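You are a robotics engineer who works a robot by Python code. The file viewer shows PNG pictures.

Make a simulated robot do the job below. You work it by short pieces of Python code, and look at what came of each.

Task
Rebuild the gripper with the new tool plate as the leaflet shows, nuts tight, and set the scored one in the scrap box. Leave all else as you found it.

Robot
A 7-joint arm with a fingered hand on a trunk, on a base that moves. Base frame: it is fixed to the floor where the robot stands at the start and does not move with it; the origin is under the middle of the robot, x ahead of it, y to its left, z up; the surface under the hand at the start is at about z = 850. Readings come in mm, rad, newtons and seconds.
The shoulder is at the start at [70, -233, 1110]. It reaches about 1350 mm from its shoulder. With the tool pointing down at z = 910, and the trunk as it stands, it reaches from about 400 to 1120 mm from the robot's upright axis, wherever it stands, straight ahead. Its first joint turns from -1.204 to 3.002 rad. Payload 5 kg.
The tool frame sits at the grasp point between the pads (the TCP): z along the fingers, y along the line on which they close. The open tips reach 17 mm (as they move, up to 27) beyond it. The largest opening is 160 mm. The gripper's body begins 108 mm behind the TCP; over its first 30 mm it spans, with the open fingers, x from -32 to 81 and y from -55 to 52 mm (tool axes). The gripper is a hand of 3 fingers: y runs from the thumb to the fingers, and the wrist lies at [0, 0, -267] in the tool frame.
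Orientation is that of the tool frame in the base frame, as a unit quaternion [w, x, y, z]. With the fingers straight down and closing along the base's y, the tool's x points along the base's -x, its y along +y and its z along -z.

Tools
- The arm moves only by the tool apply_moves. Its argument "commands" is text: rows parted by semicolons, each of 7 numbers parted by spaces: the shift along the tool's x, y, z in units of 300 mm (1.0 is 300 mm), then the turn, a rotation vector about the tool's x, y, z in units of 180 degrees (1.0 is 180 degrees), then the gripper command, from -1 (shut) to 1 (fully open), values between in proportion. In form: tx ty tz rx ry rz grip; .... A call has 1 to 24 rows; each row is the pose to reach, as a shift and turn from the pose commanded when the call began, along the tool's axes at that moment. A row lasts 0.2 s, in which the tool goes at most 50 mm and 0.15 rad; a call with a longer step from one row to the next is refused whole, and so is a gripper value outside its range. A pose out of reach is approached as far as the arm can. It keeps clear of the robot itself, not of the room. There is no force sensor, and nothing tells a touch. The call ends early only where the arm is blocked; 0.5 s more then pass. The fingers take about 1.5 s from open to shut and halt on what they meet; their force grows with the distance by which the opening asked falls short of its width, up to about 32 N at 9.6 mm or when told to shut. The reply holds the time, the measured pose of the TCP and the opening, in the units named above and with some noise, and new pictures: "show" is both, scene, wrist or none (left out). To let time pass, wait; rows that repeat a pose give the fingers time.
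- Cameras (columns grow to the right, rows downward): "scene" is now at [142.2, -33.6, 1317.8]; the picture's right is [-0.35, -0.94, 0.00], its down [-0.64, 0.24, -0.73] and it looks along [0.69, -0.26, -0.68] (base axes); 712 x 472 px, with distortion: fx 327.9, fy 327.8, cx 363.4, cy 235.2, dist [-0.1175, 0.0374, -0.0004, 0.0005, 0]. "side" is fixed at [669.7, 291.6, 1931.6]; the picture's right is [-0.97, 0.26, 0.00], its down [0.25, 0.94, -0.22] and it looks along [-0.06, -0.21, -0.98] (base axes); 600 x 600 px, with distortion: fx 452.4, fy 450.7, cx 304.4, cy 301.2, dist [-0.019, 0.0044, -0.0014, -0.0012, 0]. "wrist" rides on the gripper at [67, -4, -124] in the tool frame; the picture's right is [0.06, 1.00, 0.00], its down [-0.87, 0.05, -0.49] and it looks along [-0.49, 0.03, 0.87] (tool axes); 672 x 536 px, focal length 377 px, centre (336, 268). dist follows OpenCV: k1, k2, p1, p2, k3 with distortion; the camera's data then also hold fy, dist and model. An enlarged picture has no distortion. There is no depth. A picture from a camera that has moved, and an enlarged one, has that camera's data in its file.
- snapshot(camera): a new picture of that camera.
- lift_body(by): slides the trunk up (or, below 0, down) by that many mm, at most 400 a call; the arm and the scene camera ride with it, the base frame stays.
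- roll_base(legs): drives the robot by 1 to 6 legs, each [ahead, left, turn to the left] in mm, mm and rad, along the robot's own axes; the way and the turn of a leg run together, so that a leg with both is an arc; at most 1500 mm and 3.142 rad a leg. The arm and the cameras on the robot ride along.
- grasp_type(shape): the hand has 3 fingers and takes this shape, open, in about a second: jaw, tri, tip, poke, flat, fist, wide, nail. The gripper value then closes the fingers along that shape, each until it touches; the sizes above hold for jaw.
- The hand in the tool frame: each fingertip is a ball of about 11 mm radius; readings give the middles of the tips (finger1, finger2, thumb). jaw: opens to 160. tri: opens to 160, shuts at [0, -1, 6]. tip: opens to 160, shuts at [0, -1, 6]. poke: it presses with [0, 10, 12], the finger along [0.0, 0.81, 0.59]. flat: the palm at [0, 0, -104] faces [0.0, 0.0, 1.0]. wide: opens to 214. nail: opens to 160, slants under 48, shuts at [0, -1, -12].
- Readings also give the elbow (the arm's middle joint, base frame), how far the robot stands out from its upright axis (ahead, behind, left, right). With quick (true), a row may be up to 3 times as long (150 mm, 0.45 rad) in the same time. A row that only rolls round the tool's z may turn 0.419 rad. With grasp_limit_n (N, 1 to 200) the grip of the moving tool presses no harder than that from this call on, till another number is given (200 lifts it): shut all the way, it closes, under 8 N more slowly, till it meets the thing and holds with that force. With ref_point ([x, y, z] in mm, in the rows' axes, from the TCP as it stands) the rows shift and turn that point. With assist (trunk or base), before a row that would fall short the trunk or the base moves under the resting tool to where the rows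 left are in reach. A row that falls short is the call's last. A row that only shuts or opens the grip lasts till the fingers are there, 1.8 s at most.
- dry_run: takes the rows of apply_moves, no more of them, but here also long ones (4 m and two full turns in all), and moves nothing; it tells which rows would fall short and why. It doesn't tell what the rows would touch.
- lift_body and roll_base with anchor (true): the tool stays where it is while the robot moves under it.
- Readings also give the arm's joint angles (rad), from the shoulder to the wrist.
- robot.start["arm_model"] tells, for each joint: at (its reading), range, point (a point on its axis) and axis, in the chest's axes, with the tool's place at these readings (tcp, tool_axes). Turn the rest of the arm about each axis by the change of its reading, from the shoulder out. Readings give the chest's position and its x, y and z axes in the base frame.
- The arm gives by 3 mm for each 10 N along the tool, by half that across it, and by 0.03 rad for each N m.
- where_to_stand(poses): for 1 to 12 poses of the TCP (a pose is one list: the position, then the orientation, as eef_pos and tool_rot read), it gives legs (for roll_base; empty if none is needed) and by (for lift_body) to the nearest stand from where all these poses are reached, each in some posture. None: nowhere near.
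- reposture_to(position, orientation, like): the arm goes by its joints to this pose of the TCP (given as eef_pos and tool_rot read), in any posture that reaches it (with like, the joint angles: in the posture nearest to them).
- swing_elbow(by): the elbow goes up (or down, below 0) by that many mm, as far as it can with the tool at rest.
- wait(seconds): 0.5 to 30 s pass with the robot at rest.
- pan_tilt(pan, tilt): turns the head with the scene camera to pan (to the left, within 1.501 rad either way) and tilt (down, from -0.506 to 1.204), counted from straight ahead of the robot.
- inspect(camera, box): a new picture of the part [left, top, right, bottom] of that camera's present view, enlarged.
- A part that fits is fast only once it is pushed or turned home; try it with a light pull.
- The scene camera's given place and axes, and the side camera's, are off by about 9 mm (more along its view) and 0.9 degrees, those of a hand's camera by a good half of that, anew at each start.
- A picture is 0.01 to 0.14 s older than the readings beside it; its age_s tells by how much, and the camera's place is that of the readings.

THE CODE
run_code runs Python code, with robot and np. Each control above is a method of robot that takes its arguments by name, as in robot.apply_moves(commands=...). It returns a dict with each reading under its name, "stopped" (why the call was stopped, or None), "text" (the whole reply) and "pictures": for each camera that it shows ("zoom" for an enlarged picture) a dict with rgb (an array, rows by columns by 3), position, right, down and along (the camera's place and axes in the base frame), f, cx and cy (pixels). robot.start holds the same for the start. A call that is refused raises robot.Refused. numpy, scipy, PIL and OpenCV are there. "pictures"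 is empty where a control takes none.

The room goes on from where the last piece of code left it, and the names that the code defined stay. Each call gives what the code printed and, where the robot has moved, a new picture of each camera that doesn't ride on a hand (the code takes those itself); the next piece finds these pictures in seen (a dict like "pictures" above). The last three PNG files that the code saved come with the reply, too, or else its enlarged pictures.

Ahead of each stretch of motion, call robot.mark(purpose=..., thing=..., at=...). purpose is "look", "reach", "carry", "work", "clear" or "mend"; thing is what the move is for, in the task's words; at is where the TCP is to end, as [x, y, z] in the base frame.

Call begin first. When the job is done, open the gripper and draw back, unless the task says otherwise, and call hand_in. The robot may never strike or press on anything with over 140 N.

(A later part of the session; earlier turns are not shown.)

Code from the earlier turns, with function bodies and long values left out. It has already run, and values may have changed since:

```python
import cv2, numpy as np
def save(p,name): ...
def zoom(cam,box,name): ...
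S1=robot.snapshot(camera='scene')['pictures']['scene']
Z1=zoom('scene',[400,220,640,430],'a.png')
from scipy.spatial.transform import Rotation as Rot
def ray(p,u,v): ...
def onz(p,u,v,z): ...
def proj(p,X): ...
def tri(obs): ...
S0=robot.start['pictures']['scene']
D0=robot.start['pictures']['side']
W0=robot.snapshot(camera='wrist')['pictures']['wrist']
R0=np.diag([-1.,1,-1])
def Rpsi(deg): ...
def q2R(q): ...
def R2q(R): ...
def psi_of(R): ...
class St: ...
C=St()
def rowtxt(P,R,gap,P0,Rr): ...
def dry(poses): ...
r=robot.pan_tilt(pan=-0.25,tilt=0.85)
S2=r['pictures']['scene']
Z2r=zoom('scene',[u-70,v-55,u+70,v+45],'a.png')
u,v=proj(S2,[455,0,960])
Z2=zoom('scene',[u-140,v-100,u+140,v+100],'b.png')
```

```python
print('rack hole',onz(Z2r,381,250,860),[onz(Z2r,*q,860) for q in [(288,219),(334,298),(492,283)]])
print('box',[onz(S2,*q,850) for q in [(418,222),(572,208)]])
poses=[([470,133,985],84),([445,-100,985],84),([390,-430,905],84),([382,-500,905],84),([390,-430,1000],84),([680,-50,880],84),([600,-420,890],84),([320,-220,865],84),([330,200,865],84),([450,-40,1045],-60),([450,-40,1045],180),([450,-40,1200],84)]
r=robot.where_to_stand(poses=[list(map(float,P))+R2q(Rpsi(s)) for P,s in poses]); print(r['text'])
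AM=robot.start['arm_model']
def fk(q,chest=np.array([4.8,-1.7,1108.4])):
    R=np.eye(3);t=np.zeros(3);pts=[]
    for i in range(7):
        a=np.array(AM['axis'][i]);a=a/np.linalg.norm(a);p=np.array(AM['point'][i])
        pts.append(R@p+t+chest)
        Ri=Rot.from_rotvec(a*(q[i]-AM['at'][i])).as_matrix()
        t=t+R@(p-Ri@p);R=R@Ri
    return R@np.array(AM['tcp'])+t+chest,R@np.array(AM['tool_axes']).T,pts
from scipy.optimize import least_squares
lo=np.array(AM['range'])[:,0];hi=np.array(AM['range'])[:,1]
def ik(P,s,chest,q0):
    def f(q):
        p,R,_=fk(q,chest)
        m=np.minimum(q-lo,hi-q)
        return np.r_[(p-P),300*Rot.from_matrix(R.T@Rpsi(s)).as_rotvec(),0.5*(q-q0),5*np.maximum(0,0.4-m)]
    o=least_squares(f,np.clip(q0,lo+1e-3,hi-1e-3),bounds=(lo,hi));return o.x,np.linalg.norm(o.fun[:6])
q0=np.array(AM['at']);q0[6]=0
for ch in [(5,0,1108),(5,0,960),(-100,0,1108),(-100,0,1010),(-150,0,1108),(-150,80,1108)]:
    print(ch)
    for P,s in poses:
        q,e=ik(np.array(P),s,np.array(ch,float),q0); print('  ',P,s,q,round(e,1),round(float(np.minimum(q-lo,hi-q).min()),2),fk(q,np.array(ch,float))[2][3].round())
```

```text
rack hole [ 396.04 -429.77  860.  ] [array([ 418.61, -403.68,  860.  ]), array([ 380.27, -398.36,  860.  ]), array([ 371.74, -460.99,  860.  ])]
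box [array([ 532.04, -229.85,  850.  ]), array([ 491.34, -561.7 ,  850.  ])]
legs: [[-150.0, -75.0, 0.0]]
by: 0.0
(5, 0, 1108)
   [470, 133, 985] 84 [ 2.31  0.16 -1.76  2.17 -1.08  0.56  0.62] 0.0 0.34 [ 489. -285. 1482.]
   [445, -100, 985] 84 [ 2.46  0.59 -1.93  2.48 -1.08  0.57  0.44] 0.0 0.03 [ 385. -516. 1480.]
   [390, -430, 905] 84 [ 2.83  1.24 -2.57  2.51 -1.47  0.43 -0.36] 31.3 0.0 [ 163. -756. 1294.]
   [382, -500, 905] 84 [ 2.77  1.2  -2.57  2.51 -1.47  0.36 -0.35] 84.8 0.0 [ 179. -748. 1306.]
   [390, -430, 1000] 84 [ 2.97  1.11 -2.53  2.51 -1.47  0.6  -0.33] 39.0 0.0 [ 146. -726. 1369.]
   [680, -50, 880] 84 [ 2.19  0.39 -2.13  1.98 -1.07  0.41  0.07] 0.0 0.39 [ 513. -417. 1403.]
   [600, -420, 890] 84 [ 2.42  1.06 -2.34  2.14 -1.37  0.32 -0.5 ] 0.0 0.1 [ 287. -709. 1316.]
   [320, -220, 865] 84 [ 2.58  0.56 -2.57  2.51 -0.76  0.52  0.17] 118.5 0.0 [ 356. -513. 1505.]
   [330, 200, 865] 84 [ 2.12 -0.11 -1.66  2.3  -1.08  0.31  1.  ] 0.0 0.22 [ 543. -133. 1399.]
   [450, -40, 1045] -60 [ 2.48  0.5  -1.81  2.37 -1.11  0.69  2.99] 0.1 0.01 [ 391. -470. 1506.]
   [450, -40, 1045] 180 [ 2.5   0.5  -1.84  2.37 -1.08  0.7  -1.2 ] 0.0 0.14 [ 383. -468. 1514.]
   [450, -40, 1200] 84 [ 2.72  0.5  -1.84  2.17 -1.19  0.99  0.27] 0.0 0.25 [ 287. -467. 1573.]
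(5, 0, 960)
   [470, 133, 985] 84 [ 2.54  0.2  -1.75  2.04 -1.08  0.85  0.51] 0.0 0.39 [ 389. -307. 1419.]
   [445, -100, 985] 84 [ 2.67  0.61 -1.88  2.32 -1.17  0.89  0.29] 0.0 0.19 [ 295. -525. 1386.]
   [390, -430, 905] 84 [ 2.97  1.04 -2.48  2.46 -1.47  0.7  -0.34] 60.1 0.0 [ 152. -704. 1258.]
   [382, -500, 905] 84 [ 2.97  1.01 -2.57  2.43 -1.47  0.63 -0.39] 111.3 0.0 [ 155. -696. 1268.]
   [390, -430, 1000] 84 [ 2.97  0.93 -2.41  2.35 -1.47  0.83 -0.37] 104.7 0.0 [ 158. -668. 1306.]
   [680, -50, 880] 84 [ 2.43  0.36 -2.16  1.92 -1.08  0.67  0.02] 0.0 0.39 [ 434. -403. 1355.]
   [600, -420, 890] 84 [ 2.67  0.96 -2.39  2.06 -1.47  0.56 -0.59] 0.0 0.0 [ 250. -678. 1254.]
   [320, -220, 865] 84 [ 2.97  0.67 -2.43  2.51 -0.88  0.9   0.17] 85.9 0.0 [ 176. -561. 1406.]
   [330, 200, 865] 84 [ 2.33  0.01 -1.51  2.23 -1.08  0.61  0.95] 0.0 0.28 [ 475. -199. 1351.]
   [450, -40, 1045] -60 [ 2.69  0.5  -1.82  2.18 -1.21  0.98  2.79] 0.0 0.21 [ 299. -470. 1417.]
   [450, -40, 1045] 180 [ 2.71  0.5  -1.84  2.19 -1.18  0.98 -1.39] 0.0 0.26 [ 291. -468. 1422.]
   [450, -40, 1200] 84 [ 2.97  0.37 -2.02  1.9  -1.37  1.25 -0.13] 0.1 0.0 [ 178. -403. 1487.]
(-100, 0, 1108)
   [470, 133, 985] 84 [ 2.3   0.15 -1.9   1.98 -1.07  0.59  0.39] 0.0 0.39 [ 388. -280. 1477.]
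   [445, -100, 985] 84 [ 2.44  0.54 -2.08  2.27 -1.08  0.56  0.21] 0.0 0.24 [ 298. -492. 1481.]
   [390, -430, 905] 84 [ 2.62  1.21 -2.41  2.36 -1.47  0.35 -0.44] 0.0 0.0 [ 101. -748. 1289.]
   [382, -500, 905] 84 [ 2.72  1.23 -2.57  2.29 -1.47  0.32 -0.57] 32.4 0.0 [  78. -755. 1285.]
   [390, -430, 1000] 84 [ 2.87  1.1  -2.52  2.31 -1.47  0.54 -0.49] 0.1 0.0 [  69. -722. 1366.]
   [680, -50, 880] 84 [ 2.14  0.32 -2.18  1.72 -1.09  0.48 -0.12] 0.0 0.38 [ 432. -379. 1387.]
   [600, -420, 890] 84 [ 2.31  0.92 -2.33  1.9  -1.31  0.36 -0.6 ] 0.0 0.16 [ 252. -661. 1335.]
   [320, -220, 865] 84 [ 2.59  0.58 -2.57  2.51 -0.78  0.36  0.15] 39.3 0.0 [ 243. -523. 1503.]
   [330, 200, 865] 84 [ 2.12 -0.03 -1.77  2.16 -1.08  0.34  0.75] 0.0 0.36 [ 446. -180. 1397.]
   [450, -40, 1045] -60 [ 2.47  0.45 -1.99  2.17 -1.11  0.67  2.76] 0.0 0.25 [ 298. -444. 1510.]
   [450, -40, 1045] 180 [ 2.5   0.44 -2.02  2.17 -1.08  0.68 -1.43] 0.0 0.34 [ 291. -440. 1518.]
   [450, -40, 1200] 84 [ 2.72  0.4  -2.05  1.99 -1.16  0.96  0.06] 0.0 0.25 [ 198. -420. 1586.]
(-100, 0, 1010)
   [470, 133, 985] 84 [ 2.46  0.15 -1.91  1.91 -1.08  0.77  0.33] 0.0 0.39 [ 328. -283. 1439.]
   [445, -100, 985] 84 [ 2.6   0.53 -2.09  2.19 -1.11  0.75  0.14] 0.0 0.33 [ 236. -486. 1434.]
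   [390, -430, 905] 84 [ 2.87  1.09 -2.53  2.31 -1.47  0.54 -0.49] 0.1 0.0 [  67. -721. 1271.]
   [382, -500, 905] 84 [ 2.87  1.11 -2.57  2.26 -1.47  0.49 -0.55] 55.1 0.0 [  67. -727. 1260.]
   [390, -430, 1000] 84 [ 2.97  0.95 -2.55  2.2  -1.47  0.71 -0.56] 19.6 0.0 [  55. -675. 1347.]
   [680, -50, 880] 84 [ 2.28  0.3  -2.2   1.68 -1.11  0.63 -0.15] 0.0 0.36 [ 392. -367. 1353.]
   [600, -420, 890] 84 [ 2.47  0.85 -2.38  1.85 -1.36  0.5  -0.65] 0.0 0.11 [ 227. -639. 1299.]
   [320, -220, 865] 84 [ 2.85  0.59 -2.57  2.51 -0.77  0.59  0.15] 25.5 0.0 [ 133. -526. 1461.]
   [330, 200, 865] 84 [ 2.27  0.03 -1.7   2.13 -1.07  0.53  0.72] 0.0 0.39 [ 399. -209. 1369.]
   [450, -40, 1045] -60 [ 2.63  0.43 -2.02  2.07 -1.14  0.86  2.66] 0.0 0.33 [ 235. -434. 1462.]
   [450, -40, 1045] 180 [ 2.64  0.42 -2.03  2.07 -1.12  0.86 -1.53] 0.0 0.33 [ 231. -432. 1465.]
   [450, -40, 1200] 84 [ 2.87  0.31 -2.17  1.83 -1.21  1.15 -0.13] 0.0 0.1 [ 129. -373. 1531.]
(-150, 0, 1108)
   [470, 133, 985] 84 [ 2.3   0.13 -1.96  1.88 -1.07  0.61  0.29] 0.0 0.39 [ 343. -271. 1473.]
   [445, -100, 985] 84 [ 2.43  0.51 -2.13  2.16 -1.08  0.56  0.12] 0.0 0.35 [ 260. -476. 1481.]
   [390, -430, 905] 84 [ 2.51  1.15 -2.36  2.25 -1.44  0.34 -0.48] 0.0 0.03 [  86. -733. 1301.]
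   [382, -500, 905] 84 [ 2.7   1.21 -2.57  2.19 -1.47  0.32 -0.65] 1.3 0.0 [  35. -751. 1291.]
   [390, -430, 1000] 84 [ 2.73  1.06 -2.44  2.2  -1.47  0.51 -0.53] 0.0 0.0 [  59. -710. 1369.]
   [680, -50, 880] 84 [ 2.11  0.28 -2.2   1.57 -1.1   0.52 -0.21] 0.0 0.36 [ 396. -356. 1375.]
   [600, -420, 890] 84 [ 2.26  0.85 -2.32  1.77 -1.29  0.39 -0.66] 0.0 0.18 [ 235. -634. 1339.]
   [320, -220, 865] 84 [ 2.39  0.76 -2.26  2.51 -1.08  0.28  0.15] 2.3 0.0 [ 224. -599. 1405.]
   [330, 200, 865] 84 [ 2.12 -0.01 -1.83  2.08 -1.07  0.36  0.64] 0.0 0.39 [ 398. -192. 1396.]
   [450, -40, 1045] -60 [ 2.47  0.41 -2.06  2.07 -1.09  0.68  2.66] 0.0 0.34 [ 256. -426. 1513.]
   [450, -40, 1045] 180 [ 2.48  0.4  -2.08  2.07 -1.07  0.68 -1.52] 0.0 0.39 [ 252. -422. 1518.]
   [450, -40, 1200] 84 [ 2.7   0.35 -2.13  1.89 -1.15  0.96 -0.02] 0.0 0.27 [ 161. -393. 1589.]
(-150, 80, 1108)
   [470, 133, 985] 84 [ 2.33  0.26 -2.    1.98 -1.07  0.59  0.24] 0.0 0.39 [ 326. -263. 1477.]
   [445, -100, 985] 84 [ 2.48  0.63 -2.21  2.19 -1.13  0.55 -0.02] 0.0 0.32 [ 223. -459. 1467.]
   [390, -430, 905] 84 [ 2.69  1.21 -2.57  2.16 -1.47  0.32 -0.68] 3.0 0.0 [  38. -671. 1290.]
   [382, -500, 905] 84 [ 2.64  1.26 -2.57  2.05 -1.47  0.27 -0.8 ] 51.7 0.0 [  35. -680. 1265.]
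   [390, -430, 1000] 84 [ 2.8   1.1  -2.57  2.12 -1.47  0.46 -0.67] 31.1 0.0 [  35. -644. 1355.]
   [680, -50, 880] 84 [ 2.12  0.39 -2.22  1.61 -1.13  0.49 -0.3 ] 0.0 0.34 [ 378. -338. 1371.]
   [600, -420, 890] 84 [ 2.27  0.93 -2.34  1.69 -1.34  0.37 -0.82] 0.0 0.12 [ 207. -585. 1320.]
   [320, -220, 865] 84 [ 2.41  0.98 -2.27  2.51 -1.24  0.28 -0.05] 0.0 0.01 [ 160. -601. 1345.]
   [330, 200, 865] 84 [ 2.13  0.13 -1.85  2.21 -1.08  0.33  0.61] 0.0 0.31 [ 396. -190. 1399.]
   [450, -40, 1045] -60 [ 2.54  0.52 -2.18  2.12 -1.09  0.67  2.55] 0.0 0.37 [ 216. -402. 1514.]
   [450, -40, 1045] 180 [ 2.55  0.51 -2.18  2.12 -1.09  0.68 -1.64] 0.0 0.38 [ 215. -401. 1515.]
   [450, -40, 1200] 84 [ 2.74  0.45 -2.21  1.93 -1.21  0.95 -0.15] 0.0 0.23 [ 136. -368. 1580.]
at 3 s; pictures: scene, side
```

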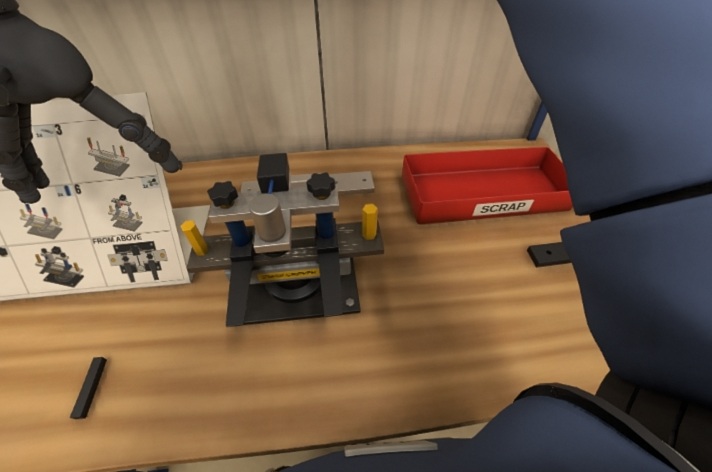

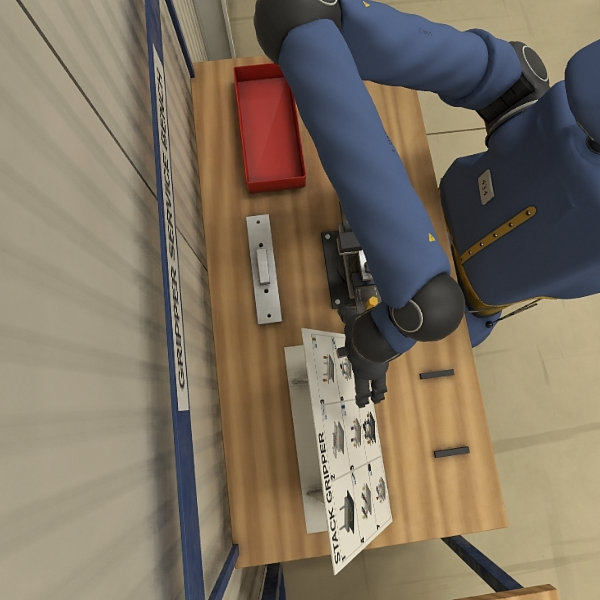

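```python
poses2=poses+[([360,400,900],84),([600,-420,1050],84),([382,-500,1030],84)]
for ch in [(-150,-75,1108),(-150,-150,1108),(-190,-130,1108),(-200,-200,1108)]:
    print(ch)
    for P,s in poses2:
        q,e=ik(np.array(P),s,np.array(ch,float),q0); print('  ',P,s,q,round(e,1),round(float(np.minimum(q-lo,hi-q).min()),2),fk(q,np.array(ch,float))[2][3].round())
```

```text
(-150, -75, 1108)
   [470, 133, 985] 84 [ 2.28  0.01 -1.93  1.76 -1.07  0.64  0.32] 0.0 0.39 [ 348. -276. 1468.]
   [445, -100, 985] 84 [ 2.37  0.39 -2.04  2.11 -1.08  0.57  0.21] 0.0 0.39 [ 296. -492. 1481.]
   [390, -430, 905] 84 [ 2.47  1.01 -2.32  2.31 -1.32  0.36 -0.29] 0.0 0.15 [ 134. -768. 1346.]
   [382, -500, 905] 84 [ 2.52  1.15 -2.35  2.28 -1.44  0.34 -0.46] 0.0 0.03 [  84. -809. 1301.]
   [390, -430, 1000] 84 [ 2.64  0.97 -2.32  2.26 -1.38  0.54 -0.34] 0.0 0.09 [ 101. -754. 1397.]
   [680, -50, 880] 84 [ 2.1   0.16 -2.18  1.51 -1.09  0.55 -0.14] 0.0 0.38 [ 408. -368. 1375.]
   [600, -420, 890] 84 [ 2.24  0.76 -2.3   1.82 -1.24  0.4  -0.52] 0.0 0.23 [ 264. -673. 1357.]
   [320, -220, 865] 84 [ 2.28  0.63 -2.1   2.5  -1.07  0.28  0.32] 0.0 0.01 [ 286. -610. 1406.]
   [330, 200, 865] 84 [ 2.11 -0.13 -1.8   1.94 -1.09  0.39  0.63] 0.0 0.27 [ 394. -198. 1386.]
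   [450, -40, 1045] -60 [ 2.41  0.3  -1.97  2.   -1.11  0.68  2.73] 0.0 0.27 [ 290. -442. 1507.]
   [450, -40, 1045] 180 [ 2.44  0.29 -2.01  2.   -1.07  0.69 -1.44] 0.0 0.39 [ 281. -437. 1517.]
   [450, -40, 1200] 84 [ 2.66  0.25 -2.07  1.83 -1.12  0.97  0.07] 0.0 0.31 [ 185. -413. 1592.]
   [360, 400, 900] 84 [ 1.96 -0.4  -1.63  1.41 -1.37  0.39  0.39] 14.9 0.0 [ 380.  -53. 1301.]
   [600, -420, 1050] 84 [ 2.48  0.66 -2.38  1.73 -1.31  0.64 -0.61] 0.0 0.15 [ 217. -632. 1456.]
   [382, -500, 1030] 84 [ 2.8   1.03 -2.47  2.2  -1.47  0.57 -0.53] 0.1 0.0 [  45. -776. 1393.]
(-150, -150, 1108)
   [470, 133, 985] 84 [ 2.27 -0.12 -1.91  1.62 -1.09  0.67  0.32] 0.0 0.28 [ 347. -280. 1456.]
   [445, -100, 985] 84 [ 2.33  0.28 -1.98  2.03 -1.07  0.58  0.29] 0.0 0.39 [ 322. -502. 1479.]
   [390, -430, 905] 84 [ 2.42  0.87 -2.27  2.35 -1.21  0.37 -0.11] 0.0 0.16 [ 186. -792. 1384.]
   [382, -500, 905] 84 [ 2.48  1.01 -2.32  2.34 -1.31  0.36 -0.27] 0.0 0.15 [ 133. -843. 1347.]
   [390, -430, 1000] 84 [ 2.6   0.84 -2.27  2.3  -1.25  0.56 -0.15] 0.0 0.21 [ 139. -780. 1439.]
   [680, -50, 880] 84 [ 2.09  0.05 -2.17  1.43 -1.08  0.59 -0.09] 0.0 0.39 [ 414. -377. 1371.]
   [600, -420, 890] 84 [ 2.22  0.66 -2.27  1.84 -1.19  0.42 -0.38] 0.0 0.28 [ 295. -704. 1372.]
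   [320, -220, 865] 84 [ 2.21  0.48 -1.99  2.45 -1.08  0.29  0.46] 0.0 0.06 [ 336. -612. 1405.]
   [330, 200, 865] 84 [ 2.1  -0.25 -1.79  1.78 -1.1   0.43  0.61] 0.0 0.15 [ 379. -206. 1375.]
   [450, -40, 1045] -60 [ 2.37  0.19 -1.91  1.91 -1.13  0.68  2.78] 0.0 0.22 [ 314. -452. 1501.]
   [450, -40, 1045] 180 [ 2.4   0.18 -1.95  1.91 -1.07  0.7  -1.39] 0.0 0.4 [ 300. -446. 1515.]
   [450, -40, 1200] 84 [ 2.63  0.14 -2.02  1.74 -1.11  0.99  0.13] 0.0 0.34 [ 202. -426. 1591.]
   [360, 400, 900] 84 [ 1.95 -0.4  -1.63  1.39 -1.25  0.36  0.41] 62.9 0.0 [ 381. -128. 1297.]
   [600, -420, 1050] 84 [ 2.46  0.58 -2.34  1.76 -1.25  0.67 -0.47] 0.0 0.21 [ 239. -666. 1472.]
   [382, -500, 1030] 84 [ 2.69  0.95 -2.31  2.26 -1.4   0.6  -0.34] 0.0 0.06 [  89. -824. 1412.]
(-190, -130, 1108)
   [470, 133, 985] 84 [ 2.26 -0.1  -1.96  1.58 -1.09  0.69  0.24] 0.0 0.3 [ 312. -269. 1452.]
   [445, -100, 985] 84 [ 2.33  0.29 -2.04  1.97 -1.08  0.59  0.19] 0.0 0.39 [ 282. -489. 1477.]
   [390, -430, 905] 84 [ 2.4   0.87 -2.28  2.25 -1.23  0.37 -0.21] 0.0 0.23 [ 152. -773. 1376.]
   [382, -500, 905] 84 [ 2.45  1.   -2.33  2.23 -1.32  0.36 -0.36] 0.0 0.14 [ 103. -820. 1344.]
   [390, -430, 1000] 84 [ 2.58  0.83 -2.31  2.2  -1.27  0.55 -0.25] 0.0 0.2 [ 109. -757. 1435.]
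   [680, -50, 880] 84 [ 2.06  0.04 -2.2   1.32 -1.1   0.62 -0.19] 0.0 0.37 [ 380. -354. 1358.]
   [600, -420, 890] 84 [ 2.2   0.64 -2.28  1.73 -1.2   0.44 -0.47] 0.0 0.27 [ 267. -675. 1365.]
   [320, -220, 865] 84 [ 2.22  0.52 -2.05  2.38 -1.08  0.3   0.33] 0.0 0.13 [ 286. -612. 1403.]
   [330, 200, 865] 84 [ 2.1  -0.21 -1.83  1.76 -1.1   0.44  0.54] 0.0 0.19 [ 348. -209. 1374.]
   [450, -40, 1045] -60 [ 2.38  0.19 -1.98  1.85 -1.11  0.7   2.7 ] 0.0 0.3 [ 270. -436. 1503.]
   [450, -40, 1045] 180 [ 2.4   0.18 -2.02  1.85 -1.07  0.71 -1.48] 0.0 0.4 [ 262. -431. 1512.]
   [450, -40, 1200] 84 [ 2.63  0.13 -2.09  1.68 -1.1   1.    0.05] 0.0 0.34 [ 167. -402. 1589.]
   [360, 400, 900] 84 [ 1.93 -0.4  -1.63  1.32 -1.32  0.36  0.32] 49.7 0.0 [ 345. -108. 1286.]
   [600, -420, 1050] 84 [ 2.42  0.55 -2.36  1.64 -1.27  0.68 -0.56] 0.0 0.19 [ 218. -635. 1463.]
   [382, -500, 1030] 84 [ 2.66  0.93 -2.34  2.16 -1.41  0.58 -0.44] 0.0 0.06 [  63. -797. 1414.]
(-200, -200, 1108)
   [470, 133, 985] 84 [ 2.25 -0.23 -1.97  1.41 -1.1   0.74  0.22] 0.0 0.17 [ 293. -268. 1436.]
   [445, -100, 985] 84 [ 2.3   0.17 -2.    1.87 -1.07  0.61  0.22] 0.0 0.39 [ 290. -494. 1473.]
   [390, -430, 905] 84 [ 2.36  0.74 -2.23  2.24 -1.16  0.39 -0.08] 0.0 0.27 [ 188. -788. 1402.]
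   [382, -500, 905] 84 [ 2.4   0.87 -2.28  2.25 -1.23  0.37 -0.21] 0.0 0.23 [ 143. -843. 1376.]
   [390, -430, 1000] 84 [ 2.53  0.71 -2.26  2.19 -1.18  0.57 -0.12] 0.0 0.29 [ 138. -775. 1462.]
   [680, -50, 880] 84 [ 2.04 -0.08 -2.2   1.18 -1.12  0.68 -0.19] 0.0 0.32 [ 372. -354. 1342.]
   [600, -420, 890] 84 [ 2.18  0.54 -2.25  1.71 -1.16  0.46 -0.38] 0.0 0.3 [ 286. -696. 1374.]
   [320, -220, 865] 84 [ 2.17  0.39 -1.98  2.3  -1.08  0.31  0.41] 0.0 0.21 [ 311. -614. 1401.]
   [330, 200, 865] 84 [ 2.09 -0.33 -1.84  1.58 -1.11  0.49  0.49] 0.0 0.07 [ 319. -215. 1362.]
   [450, -40, 1045] -60 [ 2.35  0.08 -1.96  1.73 -1.12  0.72  2.71] 0.0 0.29 [ 274. -440. 1496.]
   [450, -40, 1045] 180 [ 2.38  0.07 -2.    1.73 -1.07  0.74 -1.46] 0.0 0.4 [ 264. -435. 1506.]
   [450, -40, 1200] 84 [ 2.6   0.01 -2.08  1.57 -1.09  1.04  0.07] 0.0 0.37 [ 169. -407. 1583.]
   [360, 400, 900] 84 [ 1.91 -0.4  -1.64  1.3  -1.21  0.33  0.33] 95.1 0.0 [ 339. -178. 1277.]
   [600, -420, 1050] 84 [ 2.4   0.46 -2.33  1.63 -1.23  0.71 -0.46] 0.0 0.24 [ 231. -658. 1473.]
   [382, -500, 1030] 84 [ 2.62  0.81 -2.31  2.17 -1.29  0.6  -0.28] 0.0 0.18 [  89. -821. 1449.]
at 3 s; pictures: none, as the robot has not moved
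```

```python
ZP=zoom('side',[205,205,325,330],'a.png')
hp=[onz(ZP,*q,860) for q in [(267,81),(280,191),(305.5,412),(319.5,530)]]
print(hp,np.linalg.norm(hp[0]-hp[3]),np.linalg.norm(hp[1]-hp[2]))
cp=[onz(ZP,*q,860) for q in [(210,57),(317,44),(380,557),(267,571)]]
print(cp,[np.linalg.norm(cp[i]-cp[i-1]) for i in range(4)])
from scipy.optimize import brentq
def zfor(p,a,b,L):
    z=brentq(lambda z:np.linalg.norm(onz(p,*a,z)-onz(p,*b,z))-L,800,1200);return z,onz(p,*a,z),onz(p,*b,z)
Lp=np.linalg.norm(hp[0]-hp[3]);Ls=np.linalg.norm(hp[1]-hp[2]);Lpl=np.linalg.norm(cp[1]-cp[2])
print('pins',zfor(Z2,(119,213),(541,174),Lp),zfor(Z1,(146,63),(562,265),Lp))
print('nuts',zfor(Z2,(202,133),(430,117),Ls),zfor(Z1,(252,42),(474,142),Ls))
print('plate',zfor(Z2,(116,307),(572,265),Lpl),zfor(Z1,(93,131),(538,368),Lpl))
for z in (1010,1020,1030): print(z,onz(Z2,171,191,z),onz(Z2,470,167,z),np.linalg.norm(onz(Z2,171,191,z)-onz(Z2,470,167,z)))
zoom('scene',[225,185,335,285],'b.png')
zoom('scene',[215,230,365,335],'c.png')
```

```text
[array([ 666.86, -169.37,  860.  ]), array([ 674.9 , -108.04,  860.  ]), array([690.8 ,  10.84, 860.  ]), array([698.8 ,  72.16, 860.  ])] 243.63416335182873 119.94534328248517
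[array([ 692.81, -190.4 ,  860.  ]), array([ 636.24, -182.83,  860.  ]), array([672.78,  93.46, 860.  ]), array([729.36,  85.64, 860.  ])] [np.float64(278.4479101594333), np.float64(57.06792815972494), np.float64(278.7024450001162), np.float64(57.11507042067236)]
pins (999.1729928876674, array([472.51, 133.59, 999.17]), array([ 444.3 , -108.41,  999.17])) (998.5478144119577, array([469.73, 140.28, 998.55]), array([ 440.67, -101.62,  998.55]))
nuts (1050.3904764403403, array([ 467.33,   71.43, 1050.39]), array([ 450.79,  -47.37, 1050.39])) (1049.3585989076923, array([ 466.46,   78.67, 1049.36]), array([ 449.4 ,  -40.05, 1049.36]))
plate (944.2431831961286, array([450.47, 154.76, 944.24]), array([ 414.26, -121.58,  944.24])) (943.1473290353422, array([441.2 , 161.5 , 943.15]), array([ 415.66, -116.03,  943.15]))
1010 [ 471.57  101.38 1010.  ] [ 449.39  -66.69 1010.  ] 169.53104375088674
1020 [ 460.42   97.23 1020.  ] [ 438.98  -65.2  1020.  ] 163.84208255119256
1030 [ 449.27   93.08 1030.  ] [ 428.58  -63.72 1030.  ] 158.15312135149838
at 3 s; pictures: a.png, b.png, c.png
```

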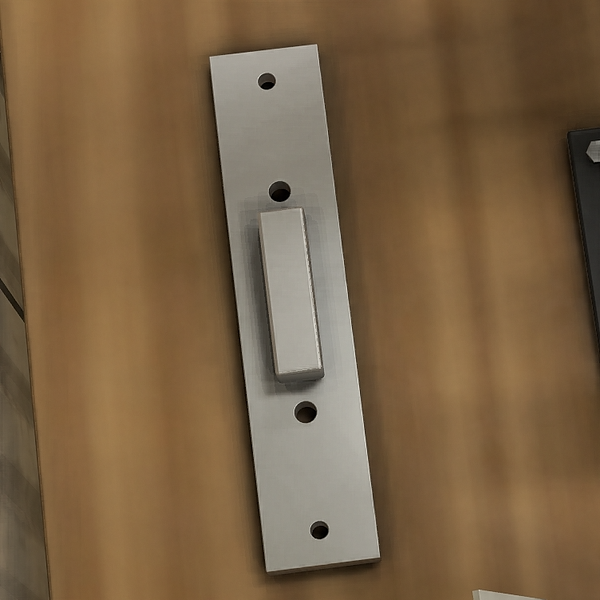

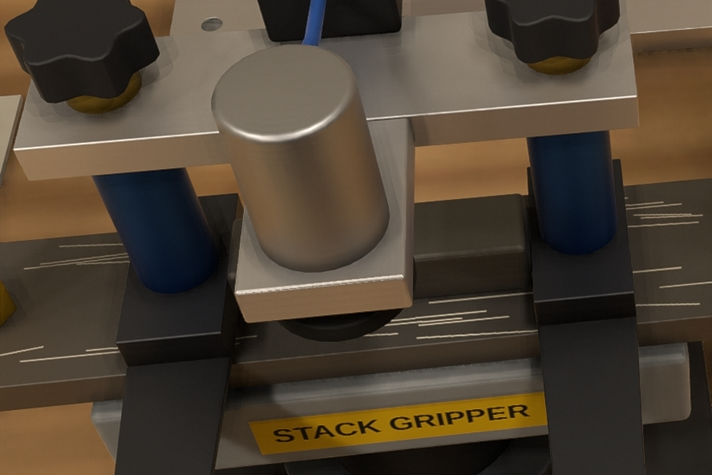

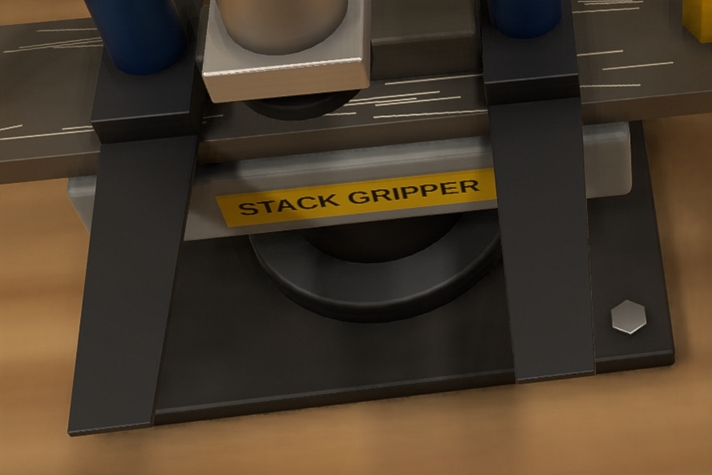

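```python
Z3=zoom('scene',[215,230,365,335],'c.png')
Z4=zoom('scene',[225,185,335,285],'b.png')
print('tips',zfor(Z3,(112,430),(555,378),120))
print('roots',zfor(Z3,(149,139),(535,102),120))
print('block front top',zfor(Z3,(143,119),(532,78),120))
print('tips S1',zfor(Z1,(125,291),(331,429),120))
print('roots S1',zfor(Z1,(196,183),(386,288),120))
for z in (1025,):
    print('arm',[onz(Z4,*q,z) for q in [(234,293),(405,276),(407,119),(17,150),(636,97)]])
for z in (1055,1065,1075,1085): print('cyl',z,onz(Z4,286,91,z),np.linalg.norm(onz(Z4,212,100,z)-onz(Z4,360,85,z)))
print('cyl base',onz(Z4,320,225,1025),onz(Z4,320,270,1025))
for z in (990,1000,1010): print('cup',z,onz(Z4,343,341,z))
print('valve',[onz(Z2,*q,1025) for q in [(292,139),(357,135)]],[onz(Z2,*q,1065) for q in [(284,99),(356,94),(352,49),(289,52)]])
ZD=zoom('side',[320,215,400,295],'a.png')
```

```text
tips (943.2440921671555, array([343.2 ,  86.91, 943.24]), array([328.97, -32.24, 943.24]))
roots (948.1336016890426, array([437.15,  75.37, 948.13]), array([422.14, -43.69, 948.13]))
block front top (955.1843649352815, array([439.64,  75.21, 955.18]), array([426.29, -44.05, 955.18]))
tips S1 (942.8198843348923, array([340.6 ,  91.85, 942.82]), array([326.76, -27.35, 942.82]))
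roots S1 (949.1902260150521, array([431.25,  81.76, 949.19]), array([417.53, -37.45, 949.19]))
arm [array([ 390.99,   41.44, 1025.  ]), array([ 386.29,    1.25, 1025.  ]), array([ 440.38,   -4.65, 1025.  ]), array([ 453.63,   94.74, 1025.  ]), array([ 433.79,  -65.09, 1025.  ])]
cyl 1055 [ 425.22   20.75 1055.  ] 34.951159023452085
cyl 1065 [ 413.92   19.04 1065.  ] 33.56969028734727
cyl 1075 [ 402.62   17.34 1075.  ] 32.188221551242435
cyl 1085 [ 391.32   15.63 1085.  ] 30.806752815137624
cyl base [ 407.99   20.09 1025.  ] [ 393.22   21.03 1025.  ]
cup 990 [398.61  22.13 990.  ]
cup 1000 [ 390.45   20.73 1000.  ]
cup 1010 [ 382.3    19.33 1010.  ]
valve [array([ 481.6 ,   30.29, 1025.  ]), array([ 475.94,   -6.31, 1025.  ])] [array([ 466.07,   25.58, 1065.  ]), array([ 461.06,  -11.25, 1065.  ]), array([ 502.04,  -12.97, 1065.  ]), array([ 507.78,   21.43, 1065.  ])]
at 3 s; pictures: c.png, b.png, a.png
```

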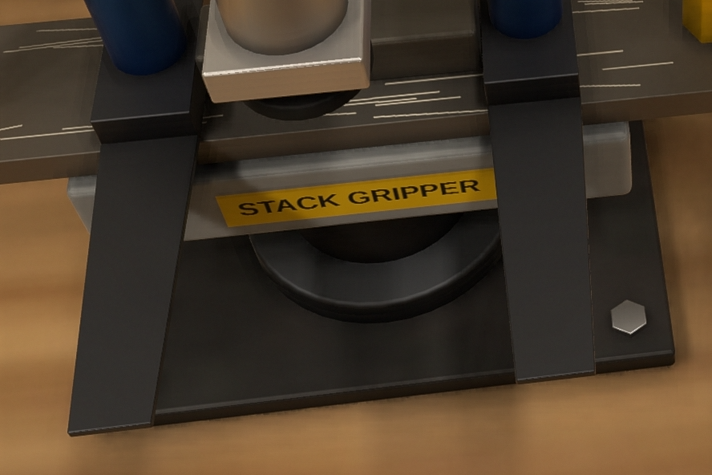

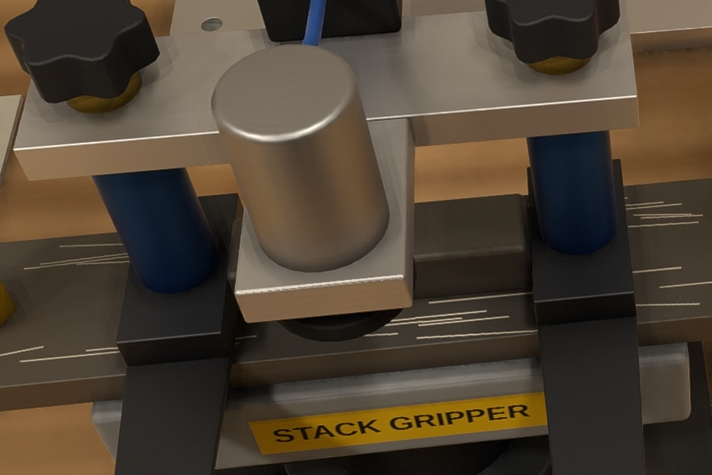

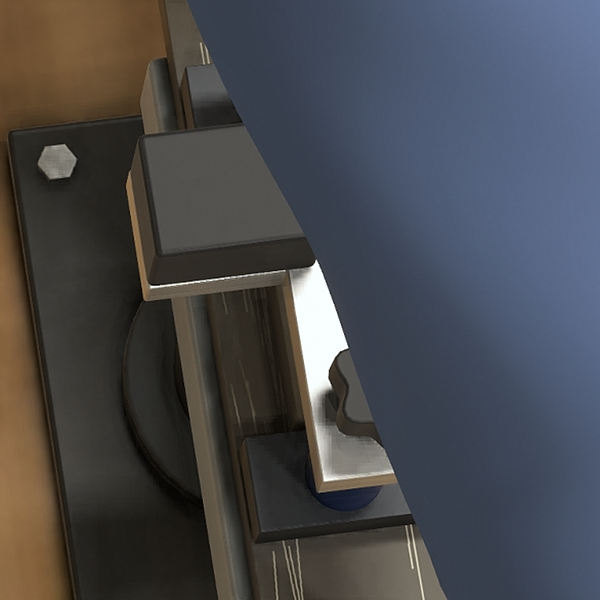

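```python
robot.mark(purpose='reach',thing='gripper (stand for the whole job)',at=[540,233,1055])
r=robot.roll_base(legs=[[-165,-105,0]],anchor=True); print(r['text'])
```

```text
time: 7.7
eef_pos: [537.5, 234.1, 1053.1]
tool_rot: [-0.001, 0.0, 1.0, 0.0]
finger_gap: 160.1
shape: jaw
fingertips: [[15.3, 90.0, 5.8], [-14.4, 90.7, 5.9], [-0.7, -91.7, 5.4]]
joint angles: [2.178, -0.251, -1.787, 1.183, -1.463, 0.681, 1.407]
elbow: [348.3, -160.9, 1410.4]
trunk travel left (down, up): [-500.0, 440.0]
robot x, y, heading: [-162.2, -109.9, -0.001]
stands out: [764.0, 280.0, 441.0, 317.0]
chest position: [-163.0, -104.8, 1109.8]
chest axes: [[1.0, 0.0008, -0.0045], [-0.0008, 1.0, 0.0001], [0.0045, -0.0001, 1.0]]
head pan, tilt: [-0.248, 0.852]
at 8 s; pictures: scene, side
```

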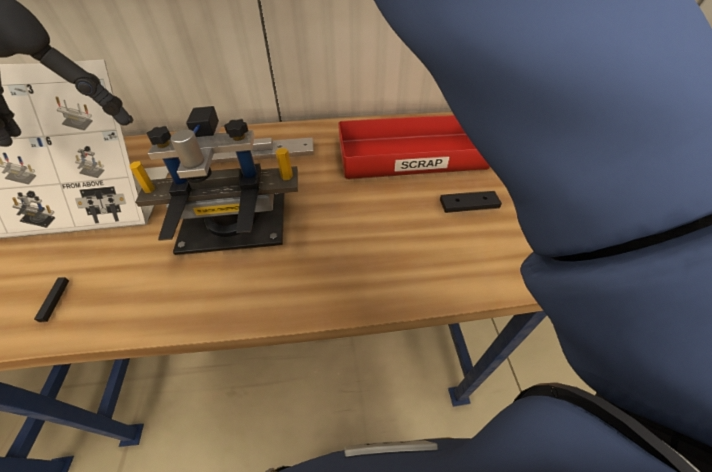

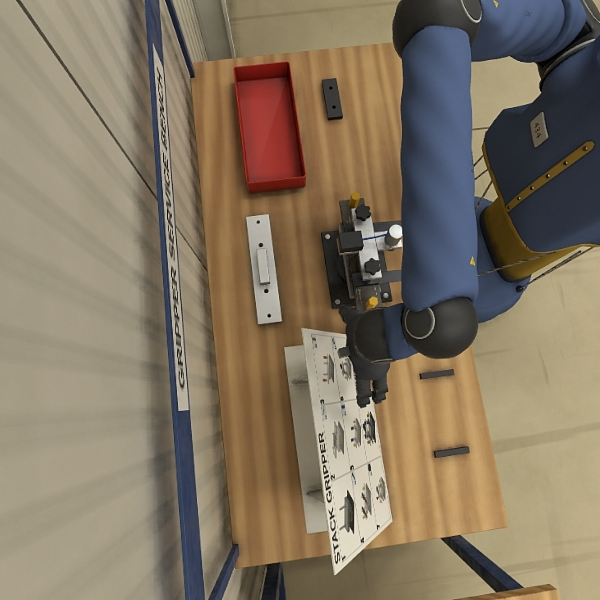

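```python
S3=seen['scene']; D1=seen['side']
Z5=zoom('scene',[125,100,325,260],'a.png')
ZD1=zoom('side',[305,185,435,320],'b.png')
ZD2=zoom('side',[282,50,382,150],'c.png')
W1=robot.snapshot(camera='wrist')['pictures']['wrist']
```

```text
at 8 s; pictures: a.png, b.png, c.png
```

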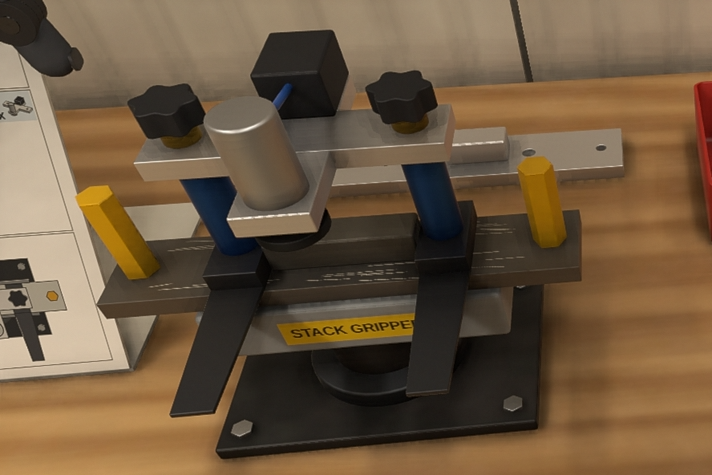

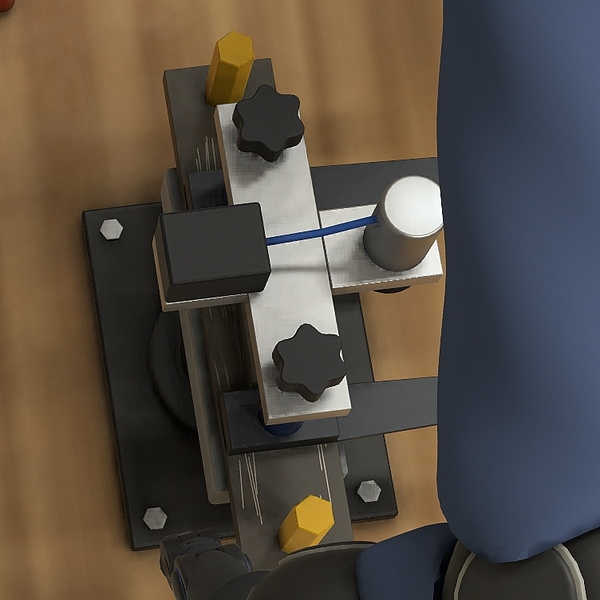

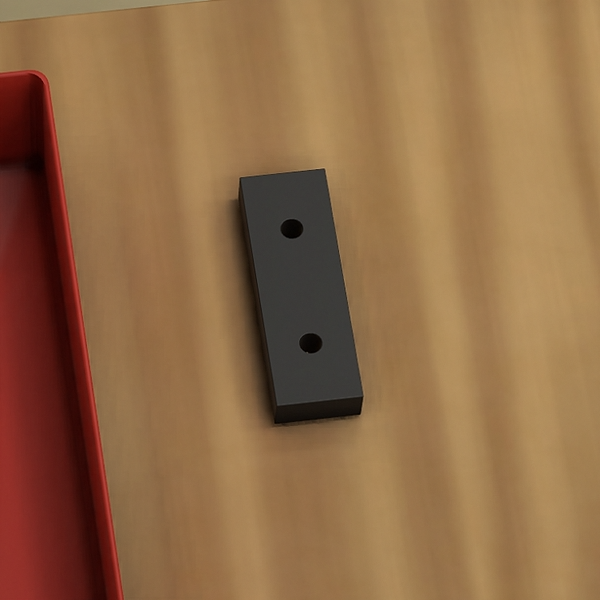

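```python
Z6=zoom('scene',[140,100,260,190],'a.png')
Z7=zoom('scene',[412,165,530,243],'b.png')
save(W1,'c.png')
```

```text
at 8 s; pictures: a.png, b.png, c.png
```

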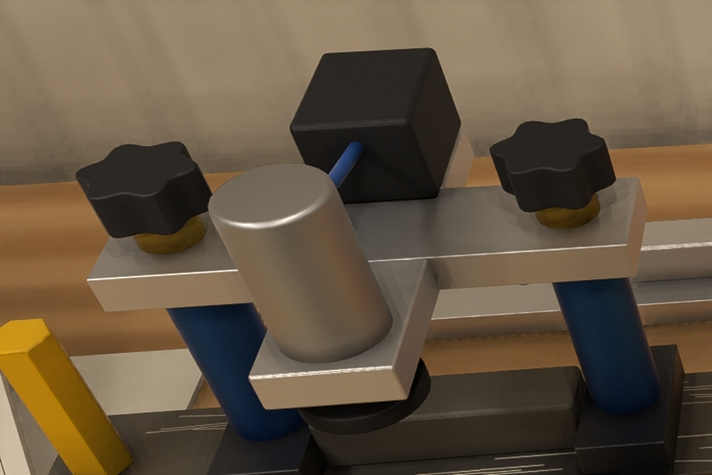

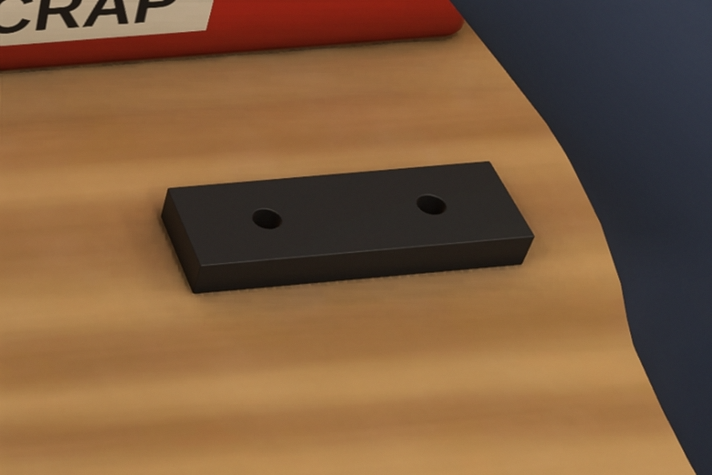

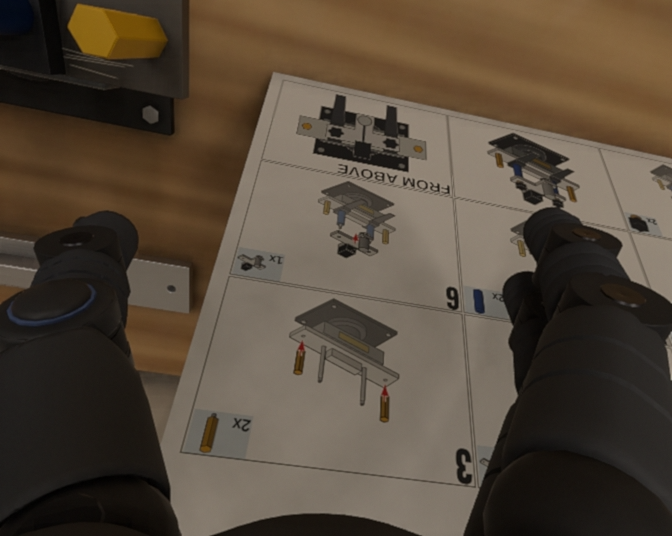

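```python
LOG=[]
def tool_of(r): return np.array(r['eef_pos'],float),q2R(np.array(r['tool_rot'],float))
def brief(r):
    P,R=tool_of(r); tilt=Rot.from_matrix(R@Rpsi(psi_of(R)).T).as_rotvec()
    print('t',r['time'],'P',P,'err',P-C.P,'psi %.2f'%psi_of(R),'tilt',np.degrees(tilt)[:2],'gap',r['finger_gap'],'tips',r['fingertips'],'q',r['joint angles'],'stopped',r['stopped'])
def Rfull(psi,tilt=None):
    R=Rpsi(psi)
    return R if tilt is None else Rot.from_rotvec(np.radians([tilt[0],tilt[1],0])).as_matrix()@R
C.tilt=np.zeros(2)
def send(states,show='none',quiet=False,**kw):
    # states: list of [x,y,z,psi,gap,tiltx,tilty]
    r=None
    for i in range(0,len(states),24):
        ch=states[i:i+24]
        txt='; '.join(rowtxt(s[:3],Rfull(s[3],s[5:7]),s[4],C.P,C.R) for s in ch)
        r=robot.apply_moves(commands=txt,show=show,**kw)
        s=ch[-1]; C.P=np.array(s[:3],float); C.psi=float(s[3]); C.gap=float(s[4]); C.tilt=np.array(s[5:7],float); C.R=Rfull(C.psi,C.tilt); C.last=r
        LOG.append((C.P.copy(),C.psi,C.gap,r['eef_pos'],r['tool_rot'],r['fingertips']))
        if r['stopped']: print('STOPPED',r['text']); break
    if not quiet: brief(r)
    return r
def cur(): return np.r_[C.P,C.psi,C.gap,C.tilt]
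def wp(P=None,psi=None,gap=None,tilt=None,prev=None):
    s=(cur() if prev is None else prev).copy()
    if P is not None: s[:3]=P
    if psi is not None: s[3]=psi
    if gap is not None: s[4]=gap
    if tilt is not None: s[5:7]=tilt
    return s
def plan(ws,vmax=44,v0=14,v1=8,acc=14,blend=30,start=None):
    pts=[cur() if start is None else start]
    for w in ws: pts.append(wp(prev=pts[-1],**w))
    def dist(a,b):
        d=b-a; return max(np.linalg.norm(d[:3]),np.radians(np.linalg.norm([d[3],d[5],d[6]]))*44/0.14,abs(d[4])*1.2,1e-6)
    dense=[pts[0]]
    for i in range(1,len(pts)-1):
        a,b,c=pts[i-1:i+2]; la,lc=dist(a,b),dist(b,c)
        p=b+(a-b)*min(blend/la,0.5); q=b+(c-b)*min(blend/lc,0.5)
        for t in np.linspace(0,1,12): dense.append((1-t)**2*p+2*t*(1-t)*b+t*t*q)
    dense.append(pts[-1]); dense=np.array(dense)
    s=np.r_[0,np.cumsum([dist(dense[i],dense[i+1]) for i in range(len(dense)-1)])]; L=s[-1]
    for n in range(1,400):
        st=np.minimum(np.minimum(v0+acc*np.arange(n),v1+acc*np.arange(n)[::-1]),vmax)
        if st.sum()>=L-1e-6: break
    ss=np.cumsum(st)*L/st.sum()
    return [np.array([np.interp(x,s,dense[:,k]) for k in range(7)]) for x in ss]
def go(*ws,show='none',limit=None,quiet=False,**kw):
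    k={} if limit is None else dict(grasp_limit_n=limit)
    return send(plan(ws,**kw),show=show,quiet=quiet,**k)
def grip(gap,limit=None,n=1,show='none'):
    k={} if limit is None else dict(grasp_limit_n=limit)
    return send([wp(gap=gap)]*n,show=show,**k)
WV={}
def wshot(name,f='w.png'):
    r=robot.snapshot(camera='wrist'); p=r['pictures']['wrist']; WV[name]=p; save(p,f); return p
C.P=np.array([537.5,234.1,1053.1]); C.R=Rpsi(0); C.psi=0; C.gap=160
pl=plan([dict(P=[500,190,1100],psi=30,gap=110),dict(P=[472,135,1100],psi=83,gap=64)])
for s in pl: print(s)
robot.mark(purpose='reach',thing='left pin',at=[472,135,984])
r=send(pl)
wshot('A','a.png')
```

```text
[ 534.33  230.37 1057.07    2.54  155.77    0.      0.  ]
[ 527.99  222.91 1065.      7.61  147.31    0.      0.  ]
[ 518.47  211.72 1076.9    15.22  134.63    0.      0.  ]
[ 508.5   200.   1089.36   23.2   121.34    0.      0.  ]
[ 500.    189.15 1098.66   31.17  109.67    0.      0.  ]
[ 495.17  180.51 1100.     39.14  102.06    0.      0.  ]
[ 490.96  172.24 1100.     47.12   95.14    0.      0.  ]
[ 486.74  163.96 1100.     55.09   88.22    0.      0.  ]
[ 482.53  155.69 1100.     63.07   81.3     0.      0.  ]
[ 478.32  147.41 1100.     71.04   74.38    0.      0.  ]
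[ 474.87  140.64 1100.     77.56   68.72    0.      0.  ]
[ 472.77  136.5  1100.     81.55   65.26    0.      0.  ]
[ 472.  135. 1100.   83.   64.    0.    0.]
t 11.3 P [ 468.7  134.6 1101.2] err [-3.3 -0.4  1.2] psi 82.94 tilt [0.25 0.07] gap 63.1 tips [[15.2, 42.5, 6.7], [-15.9, 42.9, 6.1], [-0.2, -43.6, 4.9]] q [2.522, -0.08, -2.049, 1.621, -0.922, 0.913, 0.335] stopped None
at 11 s; pictures: scene, side, a.png
```

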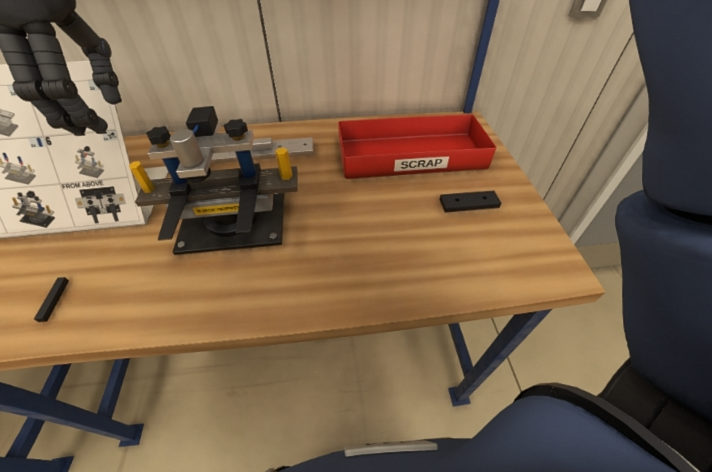

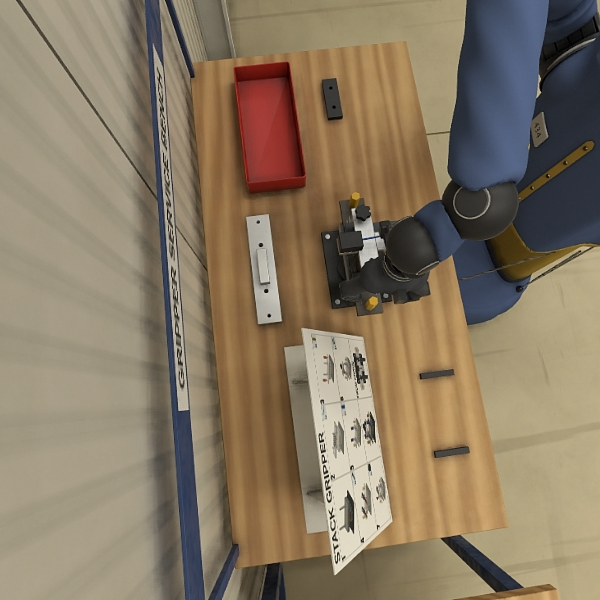

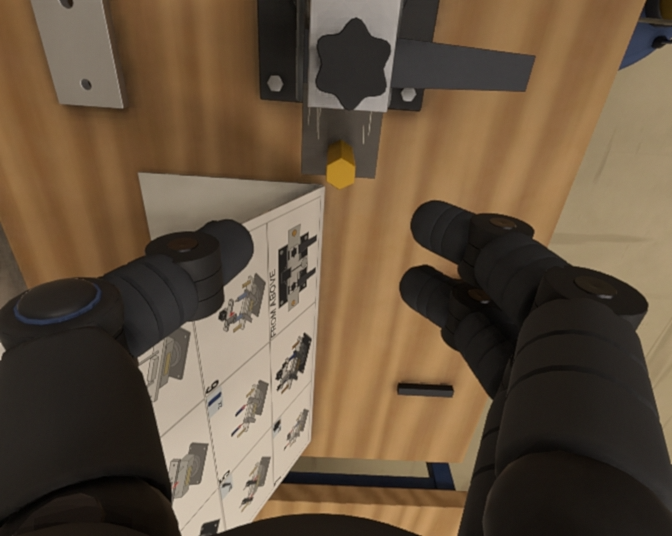

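```python
A1=zoom('wrist',[240,0,490,200],'a.png')
A2=zoom('wrist',[285,105,405,200],'b.png')
A3=zoom('wrist',[20,0,170,120],'c.png')
r=robot.snapshot(camera='wrist'); print(r.keys())
```

```text
dict_keys(['stopped', 'text', 'taken', 'pictures'])
at 11 s; pictures: a.png, b.png, c.png
```

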